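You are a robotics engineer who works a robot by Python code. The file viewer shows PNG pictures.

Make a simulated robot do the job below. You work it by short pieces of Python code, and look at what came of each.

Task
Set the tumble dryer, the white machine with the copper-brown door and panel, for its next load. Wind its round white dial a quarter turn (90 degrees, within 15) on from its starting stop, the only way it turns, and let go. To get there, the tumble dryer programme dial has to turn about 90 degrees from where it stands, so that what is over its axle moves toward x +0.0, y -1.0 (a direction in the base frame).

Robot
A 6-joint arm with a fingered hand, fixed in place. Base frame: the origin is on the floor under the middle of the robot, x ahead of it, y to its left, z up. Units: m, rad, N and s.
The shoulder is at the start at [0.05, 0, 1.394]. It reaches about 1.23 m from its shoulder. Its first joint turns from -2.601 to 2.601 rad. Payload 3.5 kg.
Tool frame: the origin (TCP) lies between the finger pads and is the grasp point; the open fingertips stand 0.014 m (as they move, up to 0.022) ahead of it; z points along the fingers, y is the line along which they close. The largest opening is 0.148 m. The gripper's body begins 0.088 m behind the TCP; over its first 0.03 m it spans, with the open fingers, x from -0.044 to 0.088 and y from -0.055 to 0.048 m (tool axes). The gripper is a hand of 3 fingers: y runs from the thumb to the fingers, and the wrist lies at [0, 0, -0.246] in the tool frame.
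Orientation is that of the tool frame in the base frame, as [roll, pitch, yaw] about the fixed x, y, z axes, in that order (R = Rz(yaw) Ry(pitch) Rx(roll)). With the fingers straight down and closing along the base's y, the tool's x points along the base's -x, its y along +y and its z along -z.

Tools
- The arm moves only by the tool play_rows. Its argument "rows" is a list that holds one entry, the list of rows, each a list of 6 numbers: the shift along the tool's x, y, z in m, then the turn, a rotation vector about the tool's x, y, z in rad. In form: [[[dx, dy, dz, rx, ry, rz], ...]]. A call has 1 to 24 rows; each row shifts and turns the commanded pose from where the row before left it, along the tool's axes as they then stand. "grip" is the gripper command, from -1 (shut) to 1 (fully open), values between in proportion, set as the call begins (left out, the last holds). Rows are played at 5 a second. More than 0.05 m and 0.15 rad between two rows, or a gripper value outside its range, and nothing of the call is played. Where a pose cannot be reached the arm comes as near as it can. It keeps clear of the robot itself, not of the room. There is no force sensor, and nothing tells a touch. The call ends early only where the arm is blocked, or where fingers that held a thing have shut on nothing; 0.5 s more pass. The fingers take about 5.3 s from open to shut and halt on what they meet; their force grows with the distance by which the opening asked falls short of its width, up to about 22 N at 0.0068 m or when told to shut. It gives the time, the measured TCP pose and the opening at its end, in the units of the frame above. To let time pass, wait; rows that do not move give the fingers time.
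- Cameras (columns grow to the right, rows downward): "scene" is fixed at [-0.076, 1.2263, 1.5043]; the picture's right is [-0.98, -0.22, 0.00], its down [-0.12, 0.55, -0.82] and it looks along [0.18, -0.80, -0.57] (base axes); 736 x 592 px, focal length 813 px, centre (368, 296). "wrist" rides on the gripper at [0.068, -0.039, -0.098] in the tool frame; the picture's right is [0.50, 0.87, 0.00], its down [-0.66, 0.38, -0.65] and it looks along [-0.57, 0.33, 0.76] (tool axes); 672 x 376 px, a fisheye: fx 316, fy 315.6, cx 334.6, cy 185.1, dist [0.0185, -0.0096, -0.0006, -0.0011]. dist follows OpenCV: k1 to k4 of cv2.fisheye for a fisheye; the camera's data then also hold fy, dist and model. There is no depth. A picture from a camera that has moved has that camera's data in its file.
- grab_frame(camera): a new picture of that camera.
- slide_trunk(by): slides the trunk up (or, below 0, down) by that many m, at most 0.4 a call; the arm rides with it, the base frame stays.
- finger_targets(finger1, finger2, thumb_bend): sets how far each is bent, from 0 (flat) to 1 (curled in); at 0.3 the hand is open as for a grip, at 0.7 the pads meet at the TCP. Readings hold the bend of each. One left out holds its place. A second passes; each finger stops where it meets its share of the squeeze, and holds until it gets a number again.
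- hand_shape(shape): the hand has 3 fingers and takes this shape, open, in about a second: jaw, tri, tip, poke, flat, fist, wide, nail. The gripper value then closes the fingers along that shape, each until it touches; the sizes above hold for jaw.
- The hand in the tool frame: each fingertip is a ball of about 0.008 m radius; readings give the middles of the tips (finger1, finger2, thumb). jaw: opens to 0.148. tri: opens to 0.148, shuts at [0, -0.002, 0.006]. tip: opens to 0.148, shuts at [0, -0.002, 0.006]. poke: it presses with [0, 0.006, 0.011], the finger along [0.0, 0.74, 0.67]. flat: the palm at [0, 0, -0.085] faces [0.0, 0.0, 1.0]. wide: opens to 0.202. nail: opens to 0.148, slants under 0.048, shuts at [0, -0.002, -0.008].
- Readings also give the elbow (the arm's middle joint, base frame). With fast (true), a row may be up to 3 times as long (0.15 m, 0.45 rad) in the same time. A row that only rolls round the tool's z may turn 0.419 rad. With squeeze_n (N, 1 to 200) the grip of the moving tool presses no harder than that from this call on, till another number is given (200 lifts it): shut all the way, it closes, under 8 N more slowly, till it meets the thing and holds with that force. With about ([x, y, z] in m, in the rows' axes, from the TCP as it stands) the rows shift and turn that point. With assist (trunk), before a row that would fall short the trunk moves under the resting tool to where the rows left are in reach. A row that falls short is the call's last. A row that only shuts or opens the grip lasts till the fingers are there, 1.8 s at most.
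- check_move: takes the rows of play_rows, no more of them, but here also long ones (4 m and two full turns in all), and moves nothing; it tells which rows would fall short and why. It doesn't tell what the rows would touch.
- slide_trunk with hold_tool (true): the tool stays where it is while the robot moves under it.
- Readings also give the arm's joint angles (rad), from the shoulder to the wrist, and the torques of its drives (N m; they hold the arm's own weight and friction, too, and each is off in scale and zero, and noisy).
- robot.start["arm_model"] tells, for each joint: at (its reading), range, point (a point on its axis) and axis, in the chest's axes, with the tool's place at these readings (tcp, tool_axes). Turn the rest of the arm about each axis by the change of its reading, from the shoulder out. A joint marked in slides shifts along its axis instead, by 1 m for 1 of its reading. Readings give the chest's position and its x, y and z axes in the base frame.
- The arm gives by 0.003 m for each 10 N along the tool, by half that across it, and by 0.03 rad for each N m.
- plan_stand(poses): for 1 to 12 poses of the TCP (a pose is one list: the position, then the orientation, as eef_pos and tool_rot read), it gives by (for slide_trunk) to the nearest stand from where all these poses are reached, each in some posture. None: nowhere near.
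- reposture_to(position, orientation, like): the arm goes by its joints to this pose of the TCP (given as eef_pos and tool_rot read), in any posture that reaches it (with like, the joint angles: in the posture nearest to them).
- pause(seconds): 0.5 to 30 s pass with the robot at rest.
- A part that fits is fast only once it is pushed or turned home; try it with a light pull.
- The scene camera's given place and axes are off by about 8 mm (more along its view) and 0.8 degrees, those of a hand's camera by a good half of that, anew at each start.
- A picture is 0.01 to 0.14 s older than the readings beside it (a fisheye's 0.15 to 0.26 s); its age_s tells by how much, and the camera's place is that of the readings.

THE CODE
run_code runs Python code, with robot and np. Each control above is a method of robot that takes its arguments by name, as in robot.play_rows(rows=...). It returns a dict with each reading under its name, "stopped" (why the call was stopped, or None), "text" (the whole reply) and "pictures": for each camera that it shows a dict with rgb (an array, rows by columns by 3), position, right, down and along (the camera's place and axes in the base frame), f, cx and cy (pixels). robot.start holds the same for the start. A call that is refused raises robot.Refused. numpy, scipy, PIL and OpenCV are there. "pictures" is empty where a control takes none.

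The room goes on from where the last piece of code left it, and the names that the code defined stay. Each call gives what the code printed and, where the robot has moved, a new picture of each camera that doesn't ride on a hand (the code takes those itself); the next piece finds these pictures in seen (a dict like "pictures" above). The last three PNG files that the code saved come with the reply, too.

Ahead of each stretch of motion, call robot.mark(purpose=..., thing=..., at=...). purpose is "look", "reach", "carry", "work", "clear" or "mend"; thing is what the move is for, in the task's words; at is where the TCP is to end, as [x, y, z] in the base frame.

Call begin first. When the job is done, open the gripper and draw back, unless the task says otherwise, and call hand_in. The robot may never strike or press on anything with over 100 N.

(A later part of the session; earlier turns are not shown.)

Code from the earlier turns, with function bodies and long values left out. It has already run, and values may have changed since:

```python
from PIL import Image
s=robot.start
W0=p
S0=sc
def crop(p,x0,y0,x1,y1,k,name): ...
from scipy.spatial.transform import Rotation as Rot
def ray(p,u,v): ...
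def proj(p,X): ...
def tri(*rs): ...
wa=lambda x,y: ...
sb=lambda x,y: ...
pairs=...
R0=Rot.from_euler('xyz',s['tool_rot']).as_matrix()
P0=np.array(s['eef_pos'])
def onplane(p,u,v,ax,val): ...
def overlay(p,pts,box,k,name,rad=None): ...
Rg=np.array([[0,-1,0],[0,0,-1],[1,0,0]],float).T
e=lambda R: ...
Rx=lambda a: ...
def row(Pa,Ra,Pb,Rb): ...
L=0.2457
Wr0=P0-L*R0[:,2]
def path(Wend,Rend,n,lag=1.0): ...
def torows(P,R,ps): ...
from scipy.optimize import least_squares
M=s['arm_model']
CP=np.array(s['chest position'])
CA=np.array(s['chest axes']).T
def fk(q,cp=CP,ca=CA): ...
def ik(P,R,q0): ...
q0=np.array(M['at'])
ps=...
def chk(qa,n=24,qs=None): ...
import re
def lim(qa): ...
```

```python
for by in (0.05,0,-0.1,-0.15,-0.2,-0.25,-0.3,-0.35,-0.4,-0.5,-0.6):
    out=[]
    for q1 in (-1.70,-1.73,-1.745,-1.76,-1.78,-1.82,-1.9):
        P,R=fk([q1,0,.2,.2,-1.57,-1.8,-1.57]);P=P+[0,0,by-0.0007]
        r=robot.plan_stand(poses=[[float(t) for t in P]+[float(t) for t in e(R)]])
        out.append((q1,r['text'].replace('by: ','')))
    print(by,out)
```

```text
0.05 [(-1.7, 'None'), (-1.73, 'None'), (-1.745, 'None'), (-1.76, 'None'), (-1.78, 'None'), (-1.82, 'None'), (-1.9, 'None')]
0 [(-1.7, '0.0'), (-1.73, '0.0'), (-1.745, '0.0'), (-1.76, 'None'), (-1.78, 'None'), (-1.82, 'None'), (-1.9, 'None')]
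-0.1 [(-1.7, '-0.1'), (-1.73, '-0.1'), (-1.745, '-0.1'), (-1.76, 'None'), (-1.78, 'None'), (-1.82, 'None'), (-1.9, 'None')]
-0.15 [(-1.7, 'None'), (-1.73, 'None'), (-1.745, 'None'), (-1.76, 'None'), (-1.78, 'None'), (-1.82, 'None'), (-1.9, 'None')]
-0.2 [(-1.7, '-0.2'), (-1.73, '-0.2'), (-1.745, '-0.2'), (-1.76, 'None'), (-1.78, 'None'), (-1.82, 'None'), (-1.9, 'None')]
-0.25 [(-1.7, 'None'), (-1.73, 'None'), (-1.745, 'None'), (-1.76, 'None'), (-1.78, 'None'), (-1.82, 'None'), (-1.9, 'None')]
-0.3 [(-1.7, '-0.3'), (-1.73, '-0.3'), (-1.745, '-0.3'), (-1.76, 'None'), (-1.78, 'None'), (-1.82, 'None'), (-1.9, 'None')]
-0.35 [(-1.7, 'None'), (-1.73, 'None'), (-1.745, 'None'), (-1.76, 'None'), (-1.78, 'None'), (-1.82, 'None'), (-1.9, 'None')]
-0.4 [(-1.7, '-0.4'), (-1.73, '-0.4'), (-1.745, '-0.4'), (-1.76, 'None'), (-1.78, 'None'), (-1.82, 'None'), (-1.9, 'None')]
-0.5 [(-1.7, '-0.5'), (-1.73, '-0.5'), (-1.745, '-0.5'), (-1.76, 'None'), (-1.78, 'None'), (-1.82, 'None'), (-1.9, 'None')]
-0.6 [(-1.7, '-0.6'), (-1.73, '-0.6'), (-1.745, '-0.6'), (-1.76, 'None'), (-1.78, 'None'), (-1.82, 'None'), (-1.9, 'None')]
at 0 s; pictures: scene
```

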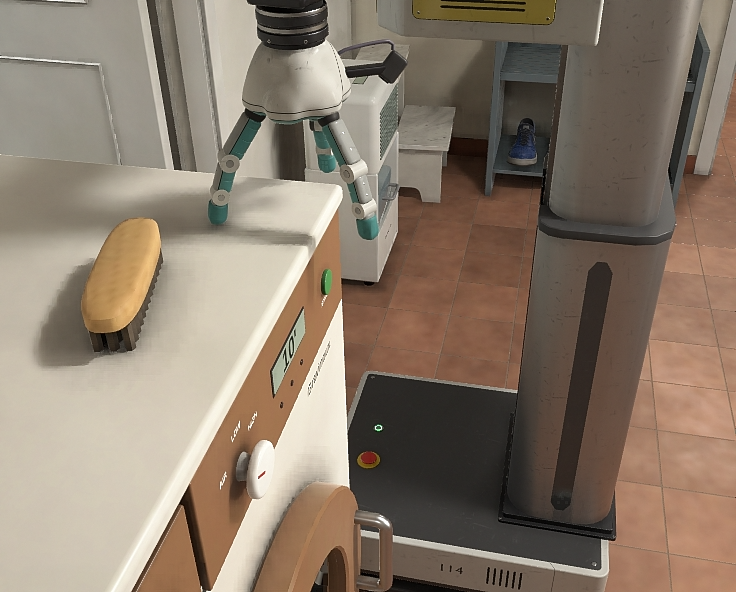

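```python
bT=np.array([-np.sqrt(3)/2,-.5,0]);aT=np.array([-.5,np.sqrt(3)/2,0]);zT=np.array([0,0,1.])
cT=bT*0.0176+zT*0.013
def pose(C,phi,th,c=None):
    c=cT if c is None else c
    phi,th=np.radians(phi),np.radians(th)
    B=np.array([[0,1,0],[np.sin(th),0,np.cos(th)],[np.cos(th),0,-np.sin(th)]]).T
    R=Rx(phi)@B@np.array([aT,bT,zT])
    return np.array(C)-R@c,R
D=np.array([0.102,0.822,1.047])
for th in (48,52,56,62,68):
  for phi in (-25,-20,-15,0,25,45,70,75):
    P,R=pose(D,phi,th);q,dz,c=ik(P,R,[-1.7,0,.2,.2,-.8,-1.8,-.5]);print(th,phi,q,round(dz,4))
```

```text
48 -25 [-1.7197  0.      0.2342  0.2342 -0.7402 -1.993  -0.7108] -0.1829
48 -20 [-1.7221  0.      0.227   0.227  -0.7286 -1.9306 -0.6463] -0.1769
48 -15 [-1.7246  0.      0.2196  0.2196 -0.7217 -1.8677 -0.5838] -0.1722
48 0 [-1.7332  0.      0.1965  0.1965 -0.7264 -1.6792 -0.4027] -0.166
48 25 [-1.7495  0.      0.159   0.159  -0.8147 -1.3794 -0.0927] -0.1829
48 45 [-1.7624  0.      0.1337  0.1337 -0.9638 -1.1718  0.1938] -0.2189
48 70 [-1.7744  0.      0.1132  0.1132 -1.2618 -0.9899  0.6347] -0.2848
48 75 [-1.7758  0.      0.1108  0.1108 -1.3351 -0.9683  0.7343] -0.2998
52 -25 [-1.7047  0.      0.2359  0.2359 -0.6699 -1.9956 -0.6923] -0.1716
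52 -20 [-1.707   0.      0.2282  0.2282 -0.6589 -1.929  -0.6327] -0.1651
52 -15 [-1.7094  0.      0.2202  0.2202 -0.6524 -1.8619 -0.575 ] -0.1601
52 0 [-1.7177  0.      0.1955  0.1955 -0.6579 -1.661  -0.4078] -0.1535
52 25 [-1.7336  0.      0.1552  0.1552 -0.747  -1.3399 -0.1179] -0.1716
52 45 [-1.7464  0.      0.1282  0.1282 -0.9008 -1.1139  0.1589] -0.21
52 70 [-1.7584  0.      0.1061  0.1061 -1.2227 -0.9113  0.6078] -0.2805
52 75 [-1.7599  0.      0.1036  0.1036 -1.3044 -0.8867  0.7128] -0.2965
56 -25 [-1.6889  0.      0.2375  0.2375 -0.6    -1.9974 -0.675 ] -0.161
56 -20 [-1.6911  0.      0.2293  0.2293 -0.5896 -1.9268 -0.6205] -0.1542
56 -15 [-1.6934  0.      0.2208  0.2208 -0.5836 -1.856  -0.568 ] -0.1488
56 0 [-1.7012  0.      0.1946  0.1946 -0.5894 -1.6435 -0.4156] -0.1419
56 25 [-1.7163  0.      0.1517  0.1517 -0.6771 -1.3019 -0.1479] -0.161
56 45 [-1.7286  0.      0.123   0.123  -0.8325 -1.0574  0.1168] -0.2018
56 70 [-1.7403  0.      0.0995  0.0995 -1.1769 -0.8317  0.5733] -0.2765
56 75 [-1.7417  0.      0.0969  0.0969 -1.268  -0.8036  0.6848] -0.2935
62 -25 [-1.664   0.      0.2396  0.2396 -0.4957 -1.999  -0.6511] -0.147
62 -20 [-1.6658  0.      0.2307  0.2307 -0.4864 -1.9232 -0.6051] -0.1396
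62 -15 [-1.6678  0.      0.2216  0.2216 -0.481  -1.8472 -0.5608] -0.1338
62 0 [-1.6745  0.      0.1933  0.1933 -0.4864 -1.6194 -0.4323] -0.1263
62 25 [-1.6876  0.      0.147   0.147  -0.5671 -1.2494 -0.2023] -0.147
62 45 [-1.6984  0.      0.116   0.116  -0.7176 -0.977   0.038 ] -0.1908
62 70 [-1.7089  0.      0.0906  0.0906 -1.09   -0.7117  0.5016] -0.2712
62 75 [-1.7102  0.      0.0877  0.0877 -1.1973 -0.677   0.6254] -0.2895
68 -25 [-1.6378  0.      0.2414  0.2414 -0.3922 -1.9999 -0.6296] -0.1351
68 -20 [-1.6392  0.      0.232   0.232  -0.384  -1.9198 -0.5926] -0.1273
68 -15 [-1.6407  0.      0.2223  0.2223 -0.3793 -1.8396 -0.5571] -0.1212
68 0 [-1.6458  0.      0.1922  0.1922 -0.383  -1.5989 -0.4544] -0.1132
68 25 [-1.656   0.      0.1431  0.1431 -0.4505 -1.2041 -0.2677] -0.1351
68 45 [-1.6645  0.      0.11    0.11   -0.5849 -0.905  -0.0621] -0.1815
68 70 [-1.6729  0.      0.083   0.083  -0.9684 -0.5942  0.3936] -0.2667
68 75 [-1.6739  0.      0.08    0.08   -1.0939 -0.5504  0.5322] -0.2861
at 0 s; pictures: none, as the robot has not moved
```

```python
ss=lambda t:(lambda u:u*u*(3-2*u))(np.clip(t,0,1))
Ppre,Rpre=pose(D+[-0.026,0,0],-20,53)
qp,dzp,_=ik(Ppre,Rpre,[-1.7,0,.2,.2,-.8,-1.8,-.5]);print(qp,dzp,Ppre)
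N=24;ps=[];ps_flat=[]
for i in range(1,N+1):
    wv=np.array([ss(i/14),0,ss((i-3)/15),ss((i-3)/15),ss(i/10),ss((i-3)/15),ss((i-3)/15)])
    P,R=fk(q0+(qp-q0)*wv);ps_flat.append((P,R));P=P+[0,0,dzp*ss((i-14)/10)];ps.append((P,R))
    r=max(0.044,0.082-0.074*i*.2/5.3);zt=min(0.014,0.006+0.008*i/7)
    T=P+np.array([[r*.866,r/2,zt],[-r*.866,r/2,zt],[0,-r,zt]])@R.T-[0,0,0.0014]
    box=lambda T,lo,hi:np.linalg.norm(np.maximum(0,np.maximum(np.array(lo)-T,T-np.array(hi))),axis=1)-0.009
    print(i,P,box(T,[.108,.505,0],[.7,1.1,1.125]),box(T,[.18,.66,1.12],[.28,.88,1.17]).min().round(3))
rows=torows(*fk(q0),ps);print(np.linalg.norm(np.array(rows)[:,:3],axis=1).max(),np.linalg.norm(np.array(rows)[:,3:],axis=1).max())
print(robot.check_move(rows=[torows(*fk(q0),ps_flat)])['text'])
```

```text
[-1.7317  0.      0.2304  0.2304 -0.6327 -1.9455 -0.6049] -0.16231523694957847 [0.0541 0.8219 1.0468]
1 [0.1371 0.5721 1.1478] [0.0325 0.0064 0.0099] 0.039
2 [0.1416 0.5716 1.1483] [0.0247 0.0086 0.0084] 0.04
3 [0.1478 0.5713 1.1501] [0.0149 0.0132 0.0084] 0.041
4 [0.1546 0.5747 1.1538] [0.0042 0.0201 0.0109] 0.037
5 [0.1606 0.5844 1.16  ] [-0.0054  0.029   0.0182] 0.027
6 [0.164  0.5998 1.1683] [-0.0042  0.0392  0.0285] 0.01
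7 [0.1629 0.6197 1.1779] [0.0007 0.0495 0.0404] 0.004
8 [0.1564 0.6429 1.1872] [0.0078 0.0592 0.0532] 0.014
9 [0.1438 0.6679 1.1946] [0.0145 0.0654 0.0636] 0.02
10 [0.125  0.6932 1.1982] [0.0239 0.0665 0.0696] 0.027
11 [0.104  0.7176 1.1996] [0.0387 0.0647 0.0727] 0.043
12 [0.0857 0.7409 1.2012] [0.0538 0.0634 0.0756] 0.06
13 [0.0717 0.7625 1.203 ] [0.0657 0.063  0.079 ] 0.075
14 [0.0639 0.7817 1.2048] [0.073  0.0643 0.083 ] 0.084
15 [0.06   0.798  1.2019] [0.0753 0.0611 0.0823] 0.087
16 [0.0569 0.8108 1.1909] [0.0739 0.051  0.0736] 0.088
17 [0.0549 0.819  1.1737] [0.0717 0.0365 0.0588] 0.09
18 [0.0541 0.8219 1.152 ] [0.0716 0.0224 0.0402] 0.091
19 [0.0541 0.8219 1.128 ] [0.0716 0.0189 0.0234] 0.091
20 [0.0541 0.8219 1.1039] [0.0716 0.0189 0.0189] 0.091
21 [0.0541 0.8219 1.0819] [0.0716 0.0189 0.0189] 0.094
22 [0.0541 0.8219 1.0637] [0.0716 0.0189 0.0189] 0.1
23 [0.0541 0.8219 1.0513] [0.0716 0.0189 0.0189] 0.105
24 [0.0541 0.8219 1.0468] [0.0716 0.0189 0.0189] 0.107
0.03227445098108916 0.10823810715251744
every row is in reach
fingertips at the last pose, as now bent (base frame): [[-0.009, 0.804, 1.158], [0.09, 0.896, 1.204], [0.09, 0.762, 1.252]]
at 0 s; pictures: scene
```

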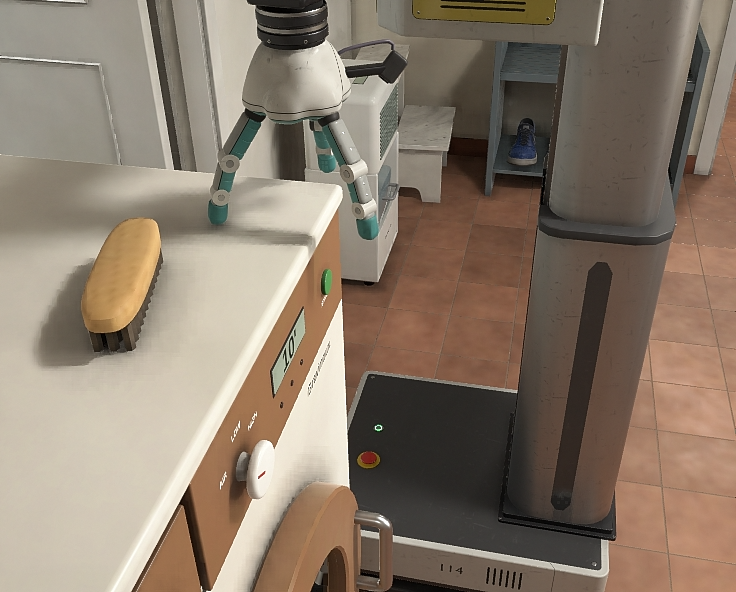

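```python
ps=[];ps_flat=[]
for i in range(1,N+1):
    wv=np.array([ss(i/11),0,ss((i-4)/13),ss((i-4)/13),ss(i/11),ss((i-4)/13),ss(i/14)])
    P,R=fk(q0+(qp-q0)*wv);ps_flat.append((P,R));P=P+[0,0,dzp*ss((i-14)/10)];ps.append((P,R))
    r=max(0.044,0.082-0.074*i*.2/5.3);zt=min(0.014,0.006+0.008*i/7)
    T=P+np.array([[r*.866,r/2,zt],[-r*.866,r/2,zt],[0,-r,zt]])@R.T-[0,0,0.0014]
    print(i,P,box(T,[.108,.505,0],[.7,1.1,1.125]),box(T,[.18,.66,1.12],[.28,.88,1.17]).min().round(3))
rows=torows(*fk(q0),ps);print(np.linalg.norm(np.array(rows)[:,:3],axis=1).max(),np.linalg.norm(np.array(rows)[:,3:],axis=1).max())
print(robot.check_move(rows=[torows(*fk(q0),ps_flat)])['text'])
```

```text
1 [0.1349 0.5724 1.1478] [0.0351 0.0062 0.0096] 0.038
2 [0.1334 0.5728 1.1481] [0.0341 0.0077 0.0076] 0.037
3 [0.1313 0.5736 1.1494] [0.0339 0.011  0.007 ] 0.034
4 [0.1285 0.5752 1.1522] [0.0341 0.0161 0.0096] 0.03
5 [0.125  0.5815 1.1569] [0.0341 0.0227 0.0157] 0.022
6 [0.1204 0.5954 1.1636] [0.0343 0.0302 0.0249] 0.013
7 [0.1137 0.6154 1.1718] [0.0357 0.0381 0.0362] 0.019
8 [0.105  0.6397 1.1807] [0.0403 0.0468 0.0493] 0.033
9 [0.095  0.6665 1.1892] [0.0473 0.0542 0.0615] 0.049
10 [0.0851 0.694  1.196 ] [0.0552 0.059  0.0711] 0.062
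11 [0.0775 0.7209 1.1997] [0.0615 0.0603 0.0764] 0.071
12 [0.072  0.7464 1.2016] [0.0663 0.0603 0.0793] 0.077
13 [0.0666 0.7702 1.2037] [0.0711 0.0617 0.0823] 0.083
14 [0.0617 0.7909 1.2057] [0.0759 0.0638 0.0856] 0.088
15 [0.0577 0.8073 1.2029] [0.0781 0.0615 0.0848] 0.09
16 [0.0551 0.8181 1.1918] [0.0761 0.0518 0.0755] 0.091
17 [0.0541 0.8219 1.1741] [0.0725 0.037  0.0596] 0.091
18 [0.0541 0.8219 1.152 ] [0.0716 0.0224 0.0402] 0.091
19 [0.0541 0.8219 1.128 ] [0.0716 0.0189 0.0234] 0.091
20 [0.0541 0.8219 1.1039] [0.0716 0.0189 0.0189] 0.091
21 [0.0541 0.8219 1.0819] [0.0716 0.0189 0.0189] 0.094
22 [0.0541 0.8219 1.0637] [0.0716 0.0189 0.0189] 0.1
23 [0.0541 0.8219 1.0513] [0.0716 0.0189 0.0189] 0.105
24 [0.0541 0.8219 1.0468] [0.0716 0.0189 0.0189] 0.107
0.030021276639192414 0.12158473402617484
every row is in reach
fingertips at the last pose, as now bent (base frame): [[-0.008, 0.804, 1.158], [0.09, 0.896, 1.204], [0.09, 0.762, 1.252]]
at 0 s; pictures: scene
```

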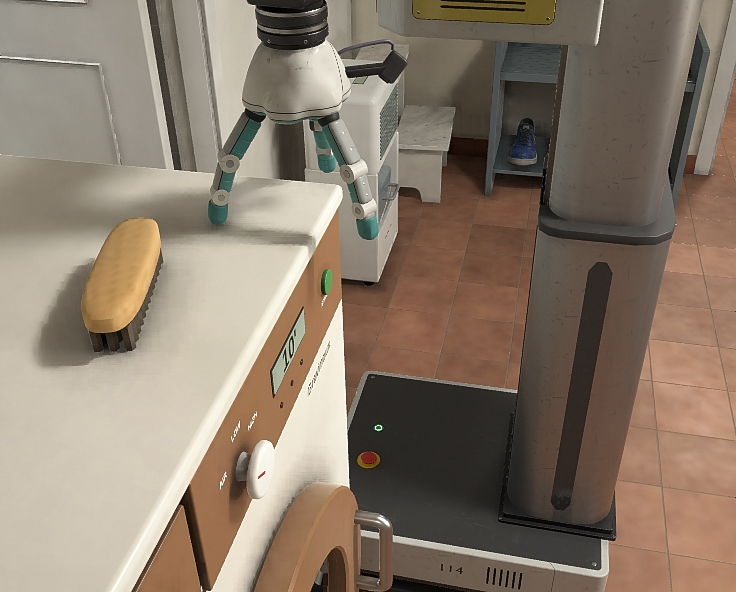

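```python
print('brush',[onplane(S0,u,v,2,1.16).round(3) for u,v in [(158,222),(125,222),(85,325),(125,328),(161,250)]])
ps=[];cl=[]
for i in range(1,18):
    wv=np.array([ss(i/10),0,ss((i-4.5)/12.5),ss((i-4.5)/12.5),ss(i/10),ss((i-4.5)/12.5),ss(i/14)])
    P,R=fk(q0+(qp-q0)*wv);ps.append((P,R))
    T=P+np.array(s['fingertips'])@R.T-[0,0,0.0014]
    cl.append((box(T,[.108,.505,0],[.7,1.1,1.125]).min(),box(T,[.19,.66,1.12],[.28,.88,1.17]).min()))
cl=np.array(cl);print(cl.min(0))
rows=torows(*fk(q0),ps);assert cl.min()>0.006
def show(r):
    global cur
    cur=r
    for k in ('stopped','time_s','eef_pos','tool_rot','finger_gap','bend','fingertips','joint angles','joint torques','chest position'): print(k,r.get(k))
def PR(r): return np.array(r['eef_pos']),Rot.from_euler('xyz',r['tool_rot']).as_matrix()
robot.mark(purpose='reach',thing='tumble dryer programme dial',at=[float(t) for t in ps[-1][0]])
r=robot.play_rows(rows=[rows]);show(r);print(ps[-1][0],e(ps[-1][1]))
r1=r
W1=robot.grab_frame(camera='wrist')['pictures']['wrist'];S1=robot.grab_frame(camera='scene')['pictures']['scene']
Image.fromarray(W1['rgb']).resize((1344,752),Image.LANCZOS).save('w1.png')
```

```text
brush [array([0.232, 0.669, 1.16 ]), array([0.259, 0.675, 1.16 ]), array([0.22 , 0.818, 1.16 ]), array([0.19 , 0.815, 1.16 ]), array([0.21 , 0.712, 1.16 ])]
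[0.0077 0.0143]
stopped None
time_s 2.7
eef_pos [0.0794, 0.7043, 1.1984]
tool_rot [-2.648, 0.444, -2.391]
finger_gap 0.1481
bend [0.3, 0.3, 0.3]
fingertips [[0.0713, 0.0407, 0.0057], [-0.0713, 0.0409, 0.0058], [0.0002, -0.0824, 0.006]]
joint angles [-1.731, 0.0, 0.148, 0.147, -0.63, -1.754, -0.536]
joint torques [-0.21, 0.04, 0.55, 0.21, -0.58, -0.1, 0.06]
chest position [-0.0008, -0.0013, 1.394]
[0.0541 0.8219 1.2091] [np.float64(-2.484498305300052), np.float64(0.3244057612532767), np.float64(-2.3886787651096495)]
at 3 s; pictures: scene, w1.png
```

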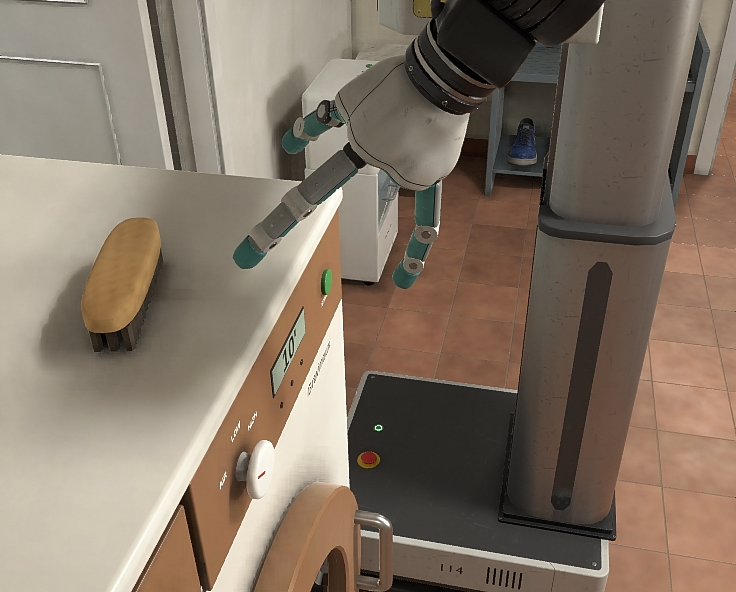

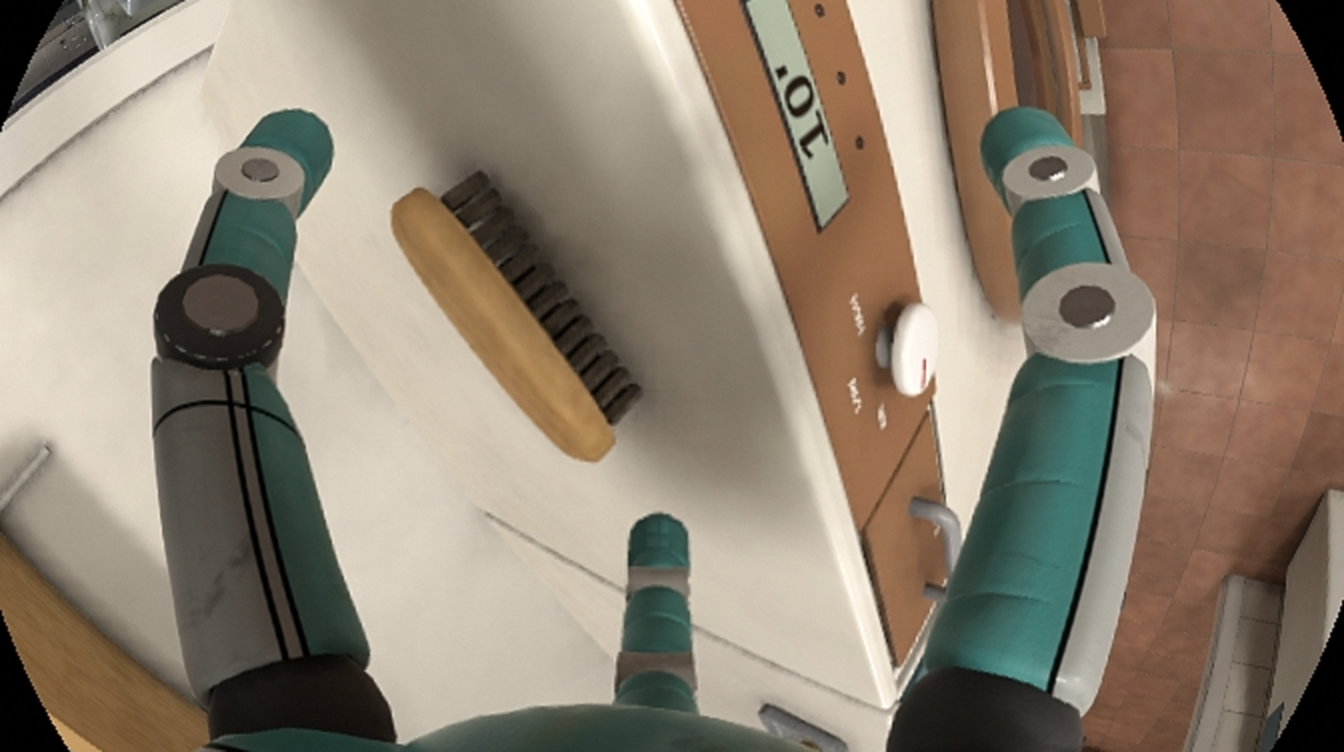

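```python
print(r['text'])
for i in (8,9,10): print(i+1,ps[i][0],np.array(e(ps[i][1])))
crop(W1,360,0,490,230,6,'a.png')
```

```text
time_s: 2.7
eef_pos: [0.0794, 0.7043, 1.1984]
tool_rot: [-2.648, 0.444, -2.391]
finger_gap: 0.1481
shape: jaw
bend: [0.3, 0.3, 0.3]
fingertips: [[0.0713, 0.0407, 0.0057], [-0.0713, 0.0409, 0.0058], [0.0002, -0.0824, 0.006]]
joint angles: [-1.731, 0.0, 0.148, 0.147, -0.63, -1.754, -0.536]
joint torques: [-0.21, 0.04, 0.55, 0.21, -0.58, -0.1, 0.06]
elbow: [-0.0519, 0.629, 1.3948]
out of reach, approached as far as the arm can: row 11 (row 11: the arm can't take that pose from this posture; short by 0.01 m and 0.017 rad)
joints allow a turn about the tool's z of: [3.491, -2.443]
trunk travel left (down, up): [-0.909, 0.061]
chest position: [-0.0008, -0.0013, 1.394]
chest axes: [[1.0, 0.0, 0.0], [0.0, 1.0, 0.0002], [0.0, -0.0002, 1.0]]
9 [0.0917 0.6605 1.1941] [-2.7425  0.4929 -2.4519]
10 [0.0844 0.6875 1.1977] [-2.6781  0.4715 -2.4042]
11 [0.0788 0.7146 1.1993] [-2.6289  0.4342 -2.38  ]
at 3 s; pictures: a.png
```

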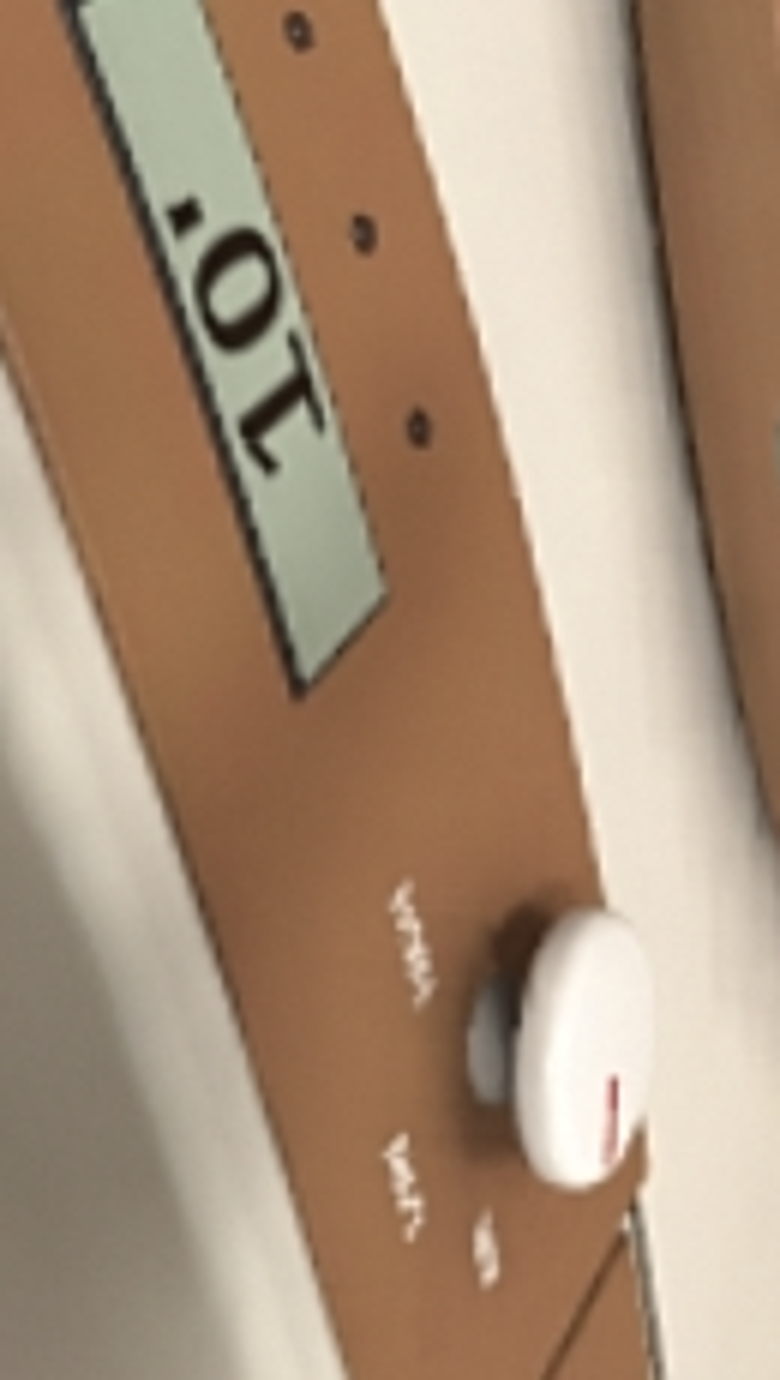

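```python
P1,R1=PR(r1);q1=np.array(r1['joint angles']);print(fk(q1)[0],P1,Rot.from_matrix(fk(q1)[1].T@R1).as_rotvec())
for dz in (-4,-3,-2,-1,-.5,0,.5,1,2,3,4):
    print(dz,robot.check_move(rows=[[row(P1,R1,P1+[0,0,dz/1000],R1)]])['text'][:260].replace('\n',' | '))
for n in (5,7,10,14):
  for dz in (-2,-1,0,1,2):
    pp=[]
    for i in range(1,n+1):
        P,R=fk(q1+(qp-q1)*ss(i/n));pp.append((P+[0,0,dz/1000],R))
    print(n,dz,robot.check_move(rows=[torows(*fk(q1),pp)])['text'].split('\n')[0][:140])
```

```text
[0.0809 0.704  1.1983] [0.0794 0.7043 1.1984] [-0.0001  0.0017 -0.0013]
-4 every row is in reach | fingertips at the last pose, as now bent (base frame): [[0.018, 0.693, 1.144], [0.112, 0.781, 1.206], [0.121, 0.641, 1.228]]
-3 every row is in reach | fingertips at the last pose, as now bent (base frame): [[0.018, 0.693, 1.145], [0.112, 0.781, 1.206], [0.121, 0.641, 1.229]]
-2 every row is in reach | fingertips at the last pose, as now bent (base frame): [[0.018, 0.693, 1.146], [0.112, 0.781, 1.207], [0.121, 0.641, 1.23]]
-1 every row is in reach | fingertips at the last pose, as now bent (base frame): [[0.018, 0.693, 1.147], [0.112, 0.781, 1.209], [0.121, 0.641, 1.231]]
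-0.5 every row is in reach | fingertips at the last pose, as now bent (base frame): [[0.018, 0.693, 1.148], [0.112, 0.781, 1.209], [0.121, 0.641, 1.231]]
0 every row is in reach | fingertips at the last pose, as now bent (base frame): [[0.018, 0.693, 1.148], [0.112, 0.781, 1.21], [0.121, 0.641, 1.232]]
0.5 every row is in reach | fingertips at the last pose, as now bent (base frame): [[0.018, 0.693, 1.149], [0.112, 0.781, 1.21], [0.121, 0.641, 1.232]]
1 every row is in reach | fingertips at the last pose, as now bent (base frame): [[0.018, 0.693, 1.149], [0.112, 0.781, 1.21], [0.121, 0.641, 1.233]]
2 every row is in reach | fingertips at the last pose, as now bent (base frame): [[0.018, 0.693, 1.15], [0.112, 0.781, 1.212], [0.121, 0.641, 1.234]]
3 would fall short: row 1 (row 1: the arm can't take that pose from this posture; short by 0.004 m and 0.0 rad; no clear posture reaches the last pose from here; it does with the tool turned by [-0.209, 0.035, -0.157] rad about the base axes; with assist the rob
4 would fall short: row 1 (row 1: the arm can't take that pose from this posture; short by 0.005 m and 0.0 rad; no clear posture reaches the last pose from here; it does with the tool turned by [-0.209, 0.035, -0.157] rad about the base axes; with assist the rob
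5 -2 every row is in reach
5 -1 every row is in reach
5 0 every row is in reach
5 1 every row is in reach
5 2 would fall short: row 1 (row 1: the arm can't take that pose from this posture; short by 0.006 m and 0.017 rad; no clear posture reaches the
7 -2 every row is in reach
7 -1 every row is in reach
7 0 every row is in reach
7 1 every row is in reach
7 2 would fall short: row 1 (row 1: the arm can't take that pose from this posture; short by 0.005 m and 0.0 rad; no clear posture reaches the l
10 -2 every row is in reach
10 -1 every row is in reach
10 0 every row is in reach
10 1 would fall short: row 8 (row 8: the arm can't take that pose from this posture; short by 0.007 m and 0.017 rad; no clear posture reaches the
10 2 would fall short: row 2 (row 2: the arm can't take that pose from this posture; short by 0.01 m and 0.017 rad; no clear posture reaches the 
14 -2 every row is in reach
14 -1 every row is in reach
14 0 would fall short: row 14 (row 14: the arm can't take that pose from this posture; short by 0.003 m and 0.0 rad; no clear posture reaches the
14 1 would fall short: row 4, 14 (row 4: the arm can't take that pose from this posture; short by 0.011 m and 0.017 rad; no clear posture reaches
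14 2 would fall short: row 2 (row 2: the arm can't take that pose from this posture; short by 0.006 m and 0.0 rad; no clear posture reaches the l
at 3 s; pictures: scene
```

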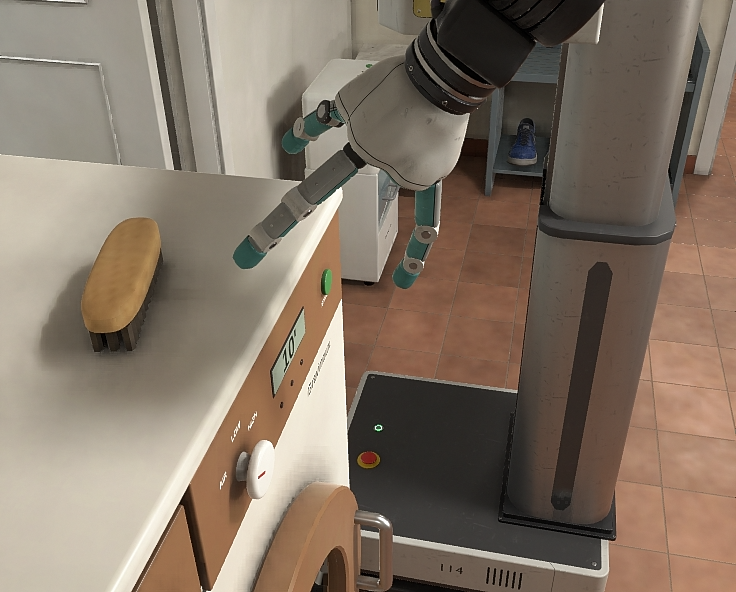

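```python
tips1=P1+np.array(r1['fingertips'])@R1.T
overlay(S1,tips1,(220,100,450,300),6,'a.png',0.009)
crop(W1,425,140,485,210,14,'b.png')
crop(S0,225,430,285,505,14,'c.png')
```

```text
at 3 s; pictures: a.png, b.png, c.png
```

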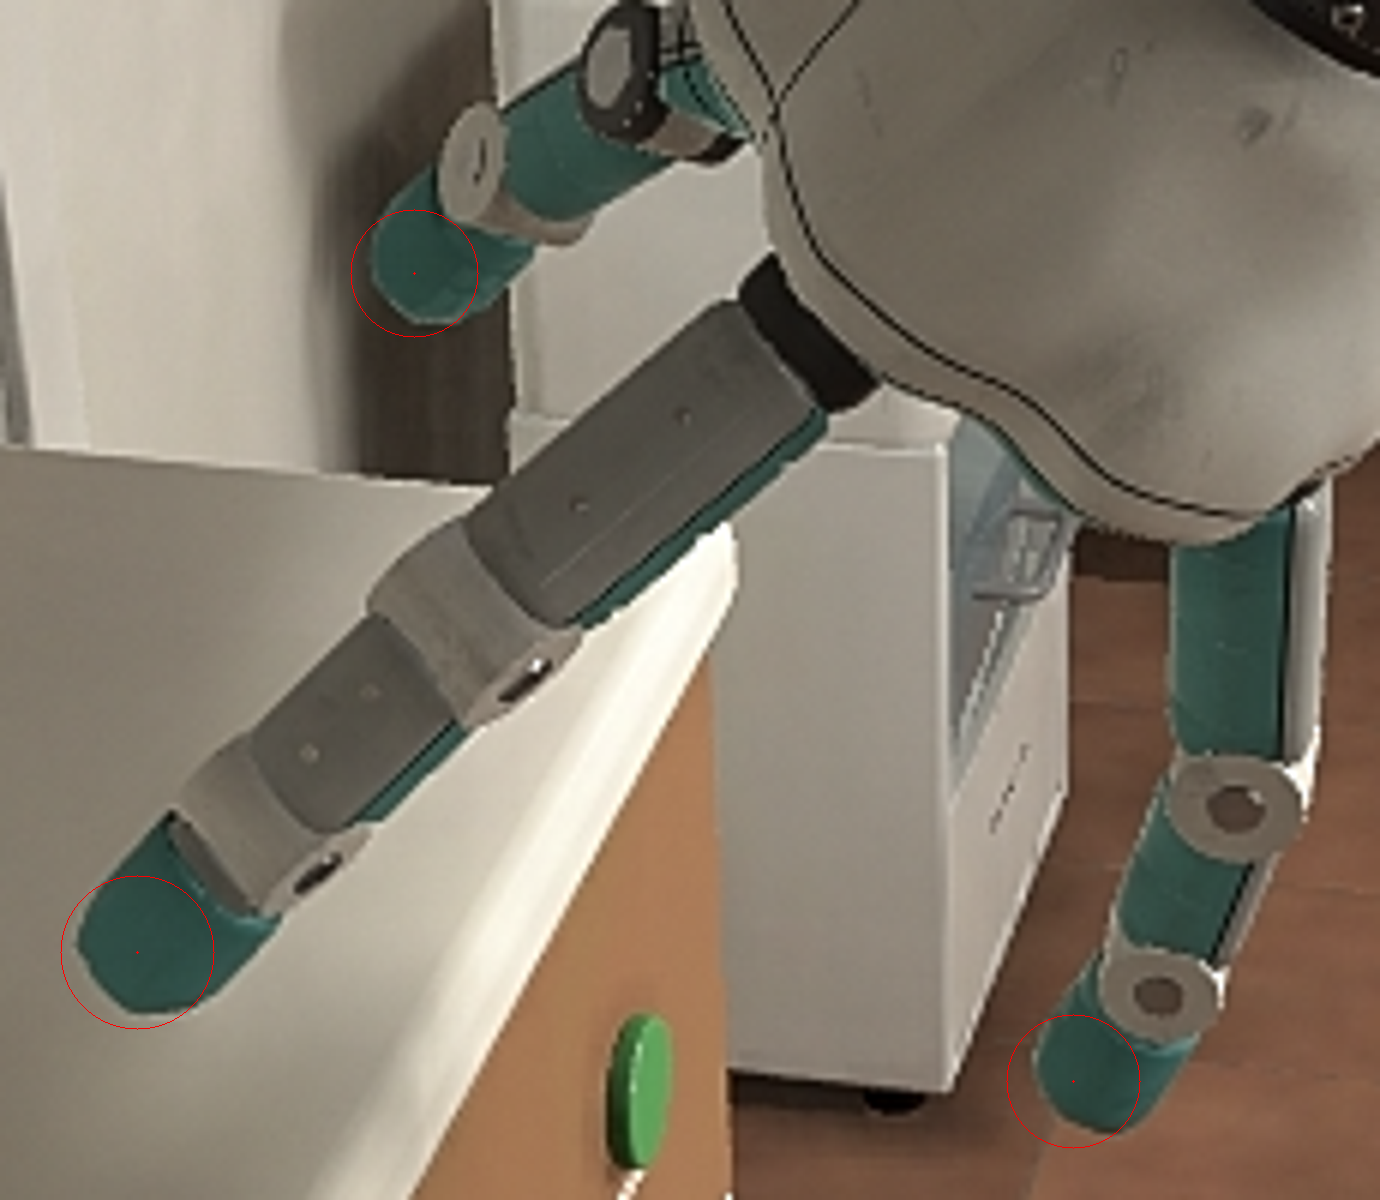

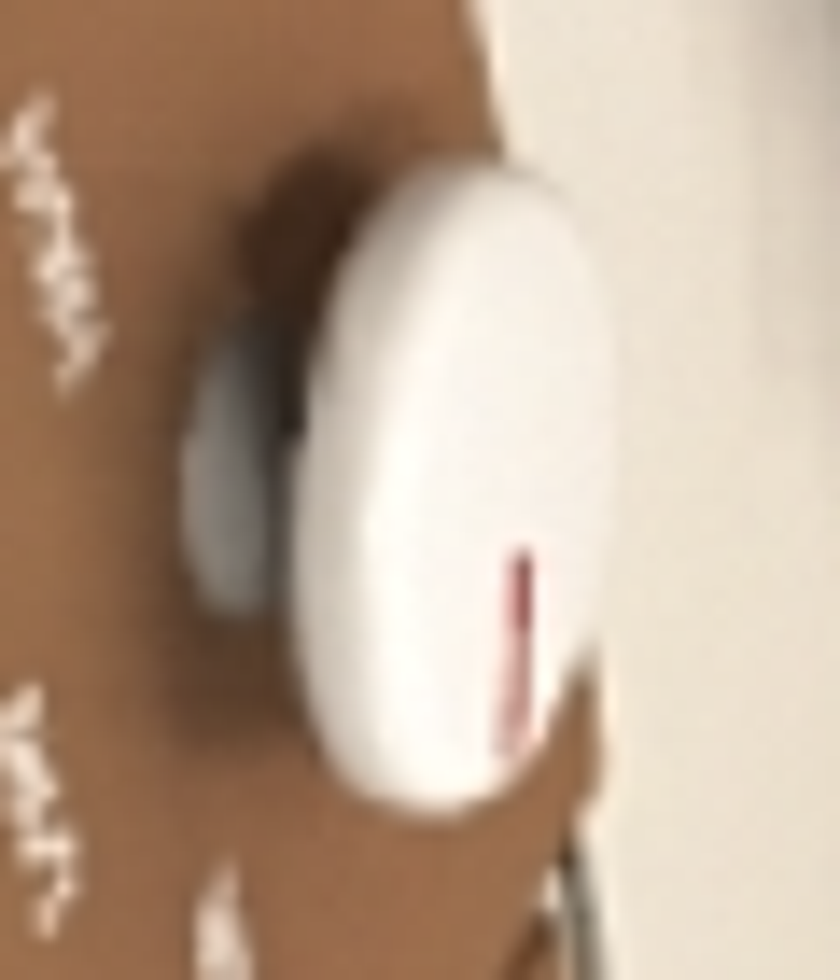

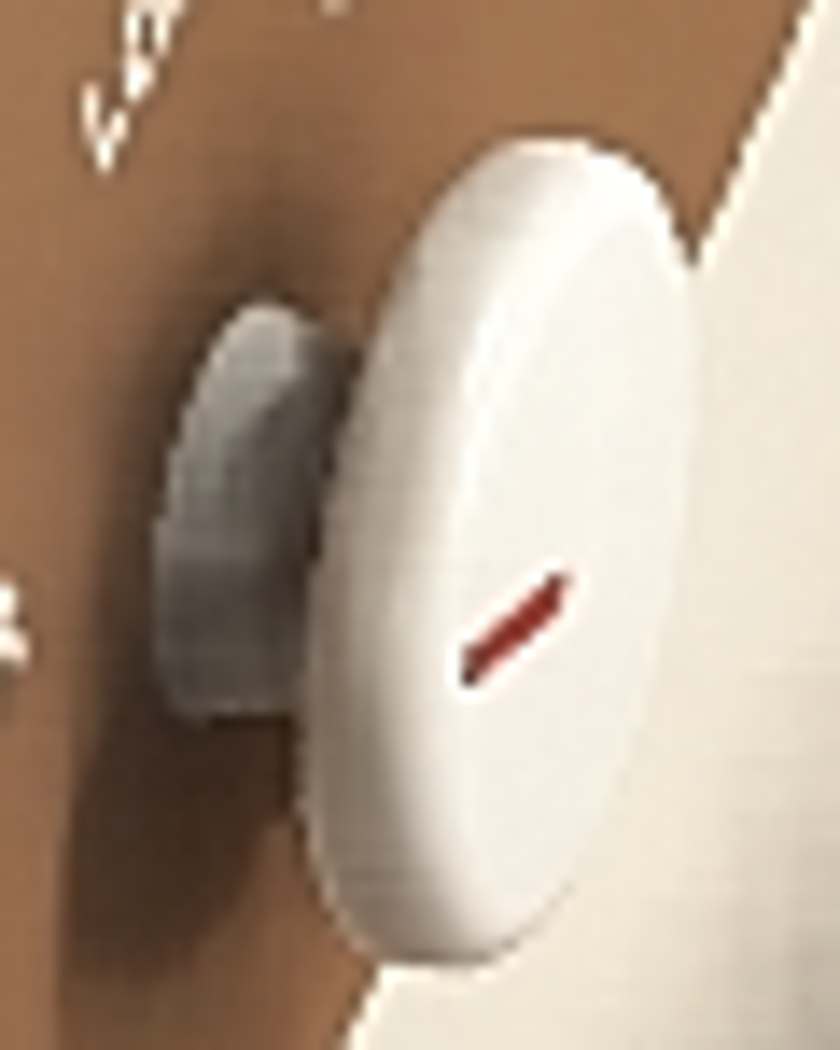

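```python
from scipy.spatial import ConvexHull
def cv(x0,y0,k): return lambda x,y:np.array([x0+x/k-.5,y0+y/k-.5])
w1=cv(360,0,6);w1d=cv(425,140,14);sd=cv(225,430,14);s0t=cv(195,130,7);s1t=cv(220,100,6);w0t=cv(80,30,3)
views={'W0':(W0,P0,R0),'W1':(W1,P1,R1)}
obs=[]
for k,(a,b) in pairs.items(): obs+= [('W0',k,np.array(wa(*a))),('S',k,np.array(sb(*b)))]
obs+=[('W1','l1',w1(298,32)),('W1','l2',w1(363,233)),('W1','l3',w1(419,428)),('W1','dTL',w1(298,697)),('W1','dBL',w1(389,595)),('S','dTL',np.array(sb(143,846))),('S','dBL',np.array(sb(167,1033))),
 ('W1','mi',w1d(522,550)),('W1','mo',w1d(510,757)),('S','mi',sd(566,583)),('S','mo',sd(463,675))]
sil={'S':[sd(*t) for t in [(545,137),(470,170),(410,255),(360,375),(322,520),(301,680),(303,810),(335,915),(430,965),(500,955),(570,885),(635,740),(680,540),(697,370),(682,245),(630,165)]],
 'W1':[w1d(*t) for t in [(465,160),(400,185),(345,265),(308,380),(290,540),(298,670),(340,775),(430,820),(510,785),(575,670),(612,500),(618,370),(590,250)]]}
stem={'S':[sd(*t) for t in [(265,300),(210,360),(172,460),(154,580),(160,680),(200,718)]],'W1':[w1d(*t) for t in [(235,318),(195,390),(181,480),(195,580),(235,617)]]}
tipobs=[('S','W0',s,[s0t(1213,702),s0t(160,597),s0t(925,240)]),('S','W1',r1,[s1t(1102,1067),s1t(155,940),s1t(435,262)]),('W0','W0',s,[w0t(1297,136),w0t(749,724),w0t(196,138)])]
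def adj(p,t,Q):
    p=dict(p);p['position']=np.array(p['position'])+t
    for k in('right','down','along'):p[k]=Q@p[k]
    return p
ang=np.linspace(0,2*np.pi,90,endpoint=False)
def ring(x,y,z,r): return np.stack([np.full_like(ang,x),y+r*np.cos(ang),z+r*np.sin(ang)],1)
def dialpts(d):
    xf,y,z,Rr,T=d[:5];f=0.003;o=[]
    for a in np.linspace(0,np.pi/2,5): o+=[ring(xf+f-f*np.sin(a),y,z,Rr-f+f*np.cos(a)),ring(xf+T-f+f*np.sin(a),y,z,Rr-f+f*np.cos(a))]
    return np.vstack(o)
def hulld(uv,pts):
    E=ConvexHull(uv).equations;return (np.array(pts)@E[:,:2].T+E[:,2]).max(1)
rv=lambda v:Rot.from_rotvec(v).as_matrix()
def BA():
    names=sorted({o[1] for o in obs});vn=list(views)
    raw={'S':S0,**{k:v[0] for k,v in views.items()}}
    X0=[tri(*[ray(raw[c],*uv) for c,n,uv in obs if n==k])[0] for k in names]
    x0=np.r_[np.zeros(14),[0.096,0.822,1.047,0.0225,0.009,0.011,0.118],np.zeros(6*len(vn)),np.ravel(X0)]
    def un(x):
        cams={'S':adj(S0,x[0:3],rv(x[3:6]))};tp={}
        for i,k in enumerate(vn):
            p,P,R=views[k];n=x[21+6*i:27+6*i];Q=rv(n[3:]);tp[k]=(P+n[:3],Q@R)
            cams[k]=adj(p,R@x[6:9]+n[:3]+(Q-np.eye(3))@(p['position']-P),Q@rv(R@x[9:12]))
        return cams,tp,dict(zip(names,x[21+6*len(vn):].reshape(-1,3)))
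    def f(x):
        cams,tp,X=un(x);d=x[14:21]
        res=[x[0:3]/.006,x[3:6]/.009,x[6:9]/.003,x[9:12]/.006,x[12:14]/.0015,(x[21:21+6*len(vn)].reshape(-1,6)/[.0007,.0007,.0007,.0015,.0015,.0015]).ravel()]
        for c,n,uv in obs: res.append((proj(cams[c],X[n])[0]-uv)/(.35 if n[0]=='l' else .7))
        for c,pts in sil.items(): res.append(hulld(proj(cams[c],dialpts(d)),pts)/.6)
        for c,pts in stem.items(): res.append(hulld(proj(cams[c],np.vstack([ring(d[6],d[1],d[2],d[5]),ring(d[6]-.002,d[1],d[2],d[5])])),pts)/.7)
        for c,v,rr,uv in tipobs:
            T=np.array(rr['fingertips']);T=T+[0,0,x[12]]+x[13]*T*[1,1,0]/np.linalg.norm(T[:,:2],axis=1)[:,None]
            pr=proj(cams[c],tp[v][0]+T@tp[v][1].T)
            for a,b in zip(pr,uv):
                if b is not None: res.append((a-b)/(1. if c=='S' else 2.))
        res.append(np.array([X['l1'][2]-X['l3'][2],X['l1'][2]-X['l2'][2],X['dTL'][2]-X['dTR'][2]])/.0004)
        return np.concatenate(res)
    o=least_squares(f,x0,x_scale=.001,loss='soft_l1');cams,tp,X=un(o.x)
    sd_=np.sqrt(np.diag(np.linalg.inv(o.jac.T@o.jac)))
    print('rms',np.sqrt(np.mean(o.fun**2)),'max',np.abs(o.fun).max());print('cam',o.x[:14]);print('dial',o.x[14:21],'+-',sd_[14:21])
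    for k,v in X.items():print(k,v)
    return o.x,cams,tp,X
xb,cams,tp,X=BA();d=xb[14:21]
m=X['mo']-X['mi'];print('mark angle',np.degrees(np.arctan2(-m[1],m[2])),np.degrees(np.arctan2(-(X['mo'][1]-d[1]),X['mo'][2]-d[2])))
overlay(cams['S'],np.vstack([ring(d[0]+.003,*d[1:4]),ring(d[0]+d[4]-.003,*d[1:4]),ring(d[0],d[1],d[2],d[3]-.003),ring(d[6],d[1],d[2],d[5])]),(225,430,285,505),12,'a.png')
```

```text
rms 0.325710999500598 max 1.4862989337943653
cam [-0.0026 -0.0015 -0.0037  0.0019 -0.0134  0.0045  0.0002  0.0021 -0.0034
 -0.0034  0.004  -0.0025  0.0006 -0.0001]
dial [0.0951 0.8281 1.0516 0.0218 0.0084 0.011  0.1149] +- [0.001  0.0014 0.0014 0.0003 0.0004 0.0003 0.001 ]
btn [0.1113 0.5892 1.063 ]
dBL [0.1151 0.7494 1.0512]
dBR [0.1151 0.6573 1.0505]
dTL [0.1157 0.7494 1.0797]
dTR [0.1154 0.6573 1.0796]
l1 [0.1153 0.6737 1.0288]
l2 [0.1153 0.7036 1.0286]
l3 [0.1153 0.7334 1.0288]
mi [0.0946 0.8313 1.0534]
mo [0.0951 0.8442 1.0599]
mark angle -63.37979929842121 -62.50645475474132
at 3 s; pictures: a.png
```

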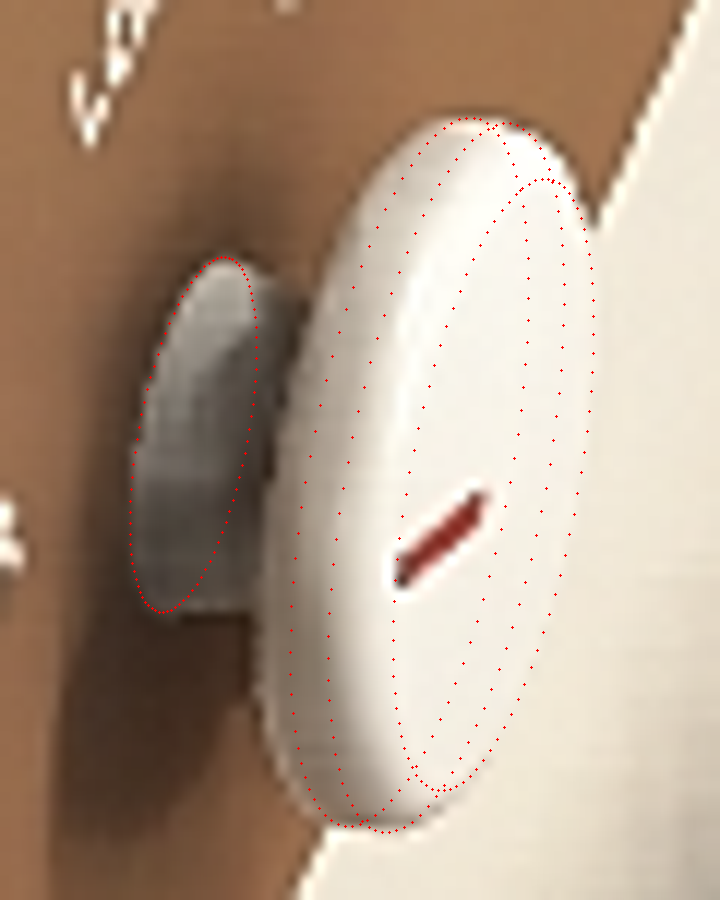

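```python
from scipy.optimize import brentq
C=np.array([0.1005,0.828,1.0516]);cT=bT*0.0172+zT*0.013
wrist=lambda P,R:P-L*R[:,2]
def poseh(C,phi,wz,c=None):
    th=brentq(lambda t:wrist(*pose(C,phi,t,c))[2]-wz,20,88);return pose(C,phi,th,c)+(th,)
wz=C[2]+0.1805
Ppre,Rpre,th=poseh(C+[-0.021,0,0],-20,wz)
qp,dzp,_=ik(Ppre,Rpre,qp);print(th,qp,dzp,Ppre)
n=10;pp=[]
for i in range(1,n+1):
    P,R=fk(q1+(qp-q1)*ss(i/n));pp.append((P+[0.001*i/n,0,-0.001],R))
rows=torows(*fk(q1),pp)
t=robot.check_move(rows=[rows])['text'];print(t);assert t.startswith('every')
robot.mark(purpose='reach',thing='tumble dryer programme dial',at=[float(t) for t in Ppre])
r=robot.play_rows(rows=[rows],grip=-0.03);print(r['text'])
P,R=PR(r);T=P+np.array(r['fingertips'])@R.T;print(T,wrist(P,R))
r2=r;W2=robot.grab_frame(camera='wrist')['pictures']['wrist'];S2=robot.grab_frame(camera='scene')['pictures']['scene']
if T[:,0].max()<0.090 and abs(P[1]-Ppre[1])<0.005:
    r=robot.slide_trunk(by=float(wz-wrist(P,R)[2]));print(r['text'])
    r3=r;W3=robot.grab_frame(camera='wrist')['pictures']['wrist'];S3=robot.grab_frame(camera='scene')['pictures']['scene']
    Image.fromarray(W3['rgb']).resize((1344,752),Image.LANCZOS).save('w3.png')
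```

```text
51.60866311023803 [-1.7318  0.      0.2327  0.2327 -0.6587 -1.9435 -0.6142] -0.1614105852524135 [0.0579 0.8278 1.0511]
every row is in reach
fingertips at the last pose, as now bent (base frame): [[-0.003, 0.81, 1.162], [0.093, 0.903, 1.21], [0.094, 0.77, 1.258]]
time_s: 5.3
eef_pos: [0.0592, 0.83, 1.2131]
tool_rot: [-2.463, 0.345, -2.368]
finger_gap: 0.0726
shape: jaw
bend: [0.51, 0.51, 0.5]
fingertips: [[0.038, 0.0204, 0.0054], [-0.0382, 0.0212, 0.0053], [-0.0009, -0.0442, 0.0061]]
joint angles: [-1.731, 0.0, 0.234, 0.232, -0.665, -1.943, -0.62]
joint torques: [-0.1, -0.04, -0.21, -0.37, -0.63, -0.25, 0.01]
elbow: [-0.0794, 0.7936, 1.3944]
joints allow a turn about the tool's z of: [0.0, 0.0]
trunk travel left (down, up): [-0.909, 0.061]
chest position: [-0.0003, -0.0001, 1.3934]
chest axes: [[1.0, 0.0, 0.0], [0.0, 1.0, -0.0002], [0.0, 0.0002, 1.0]]
[[0.029  0.818  1.1842]
 [0.0799 0.8687 1.2096]
 [0.081  0.7978 1.235 ]] [-0.0948  0.8951  1.3931]
time_s: 7.7
eef_pos: [0.0583, 0.8305, 1.051]
tool_rot: [-2.464, 0.342, -2.368]
finger_gap: 0.0726
shape: jaw
bend: [0.51, 0.51, 0.5]
fingertips: [[0.038, 0.0204, 0.0054], [-0.0382, 0.0212, 0.0053], [-0.0009, -0.0442, 0.0061]]
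joint angles: [-1.731, 0.0, 0.234, 0.232, -0.665, -1.941, -0.62]
joint torques: [0.29, 0.0, 0.16, -0.15, -0.54, -0.26, 0.01]
elbow: [-0.0795, 0.7986, 1.2318]
trunk travel left (down, up): [-0.748, 0.222]
chest position: [0.0001, 0.0008, 1.233]
chest axes: [[1.0, 0.0, 0.0001], [0.0, 1.0, -0.0003], [-0.0001, 0.0003, 1.0]]
at 8 s; pictures: scene, w3.png
```

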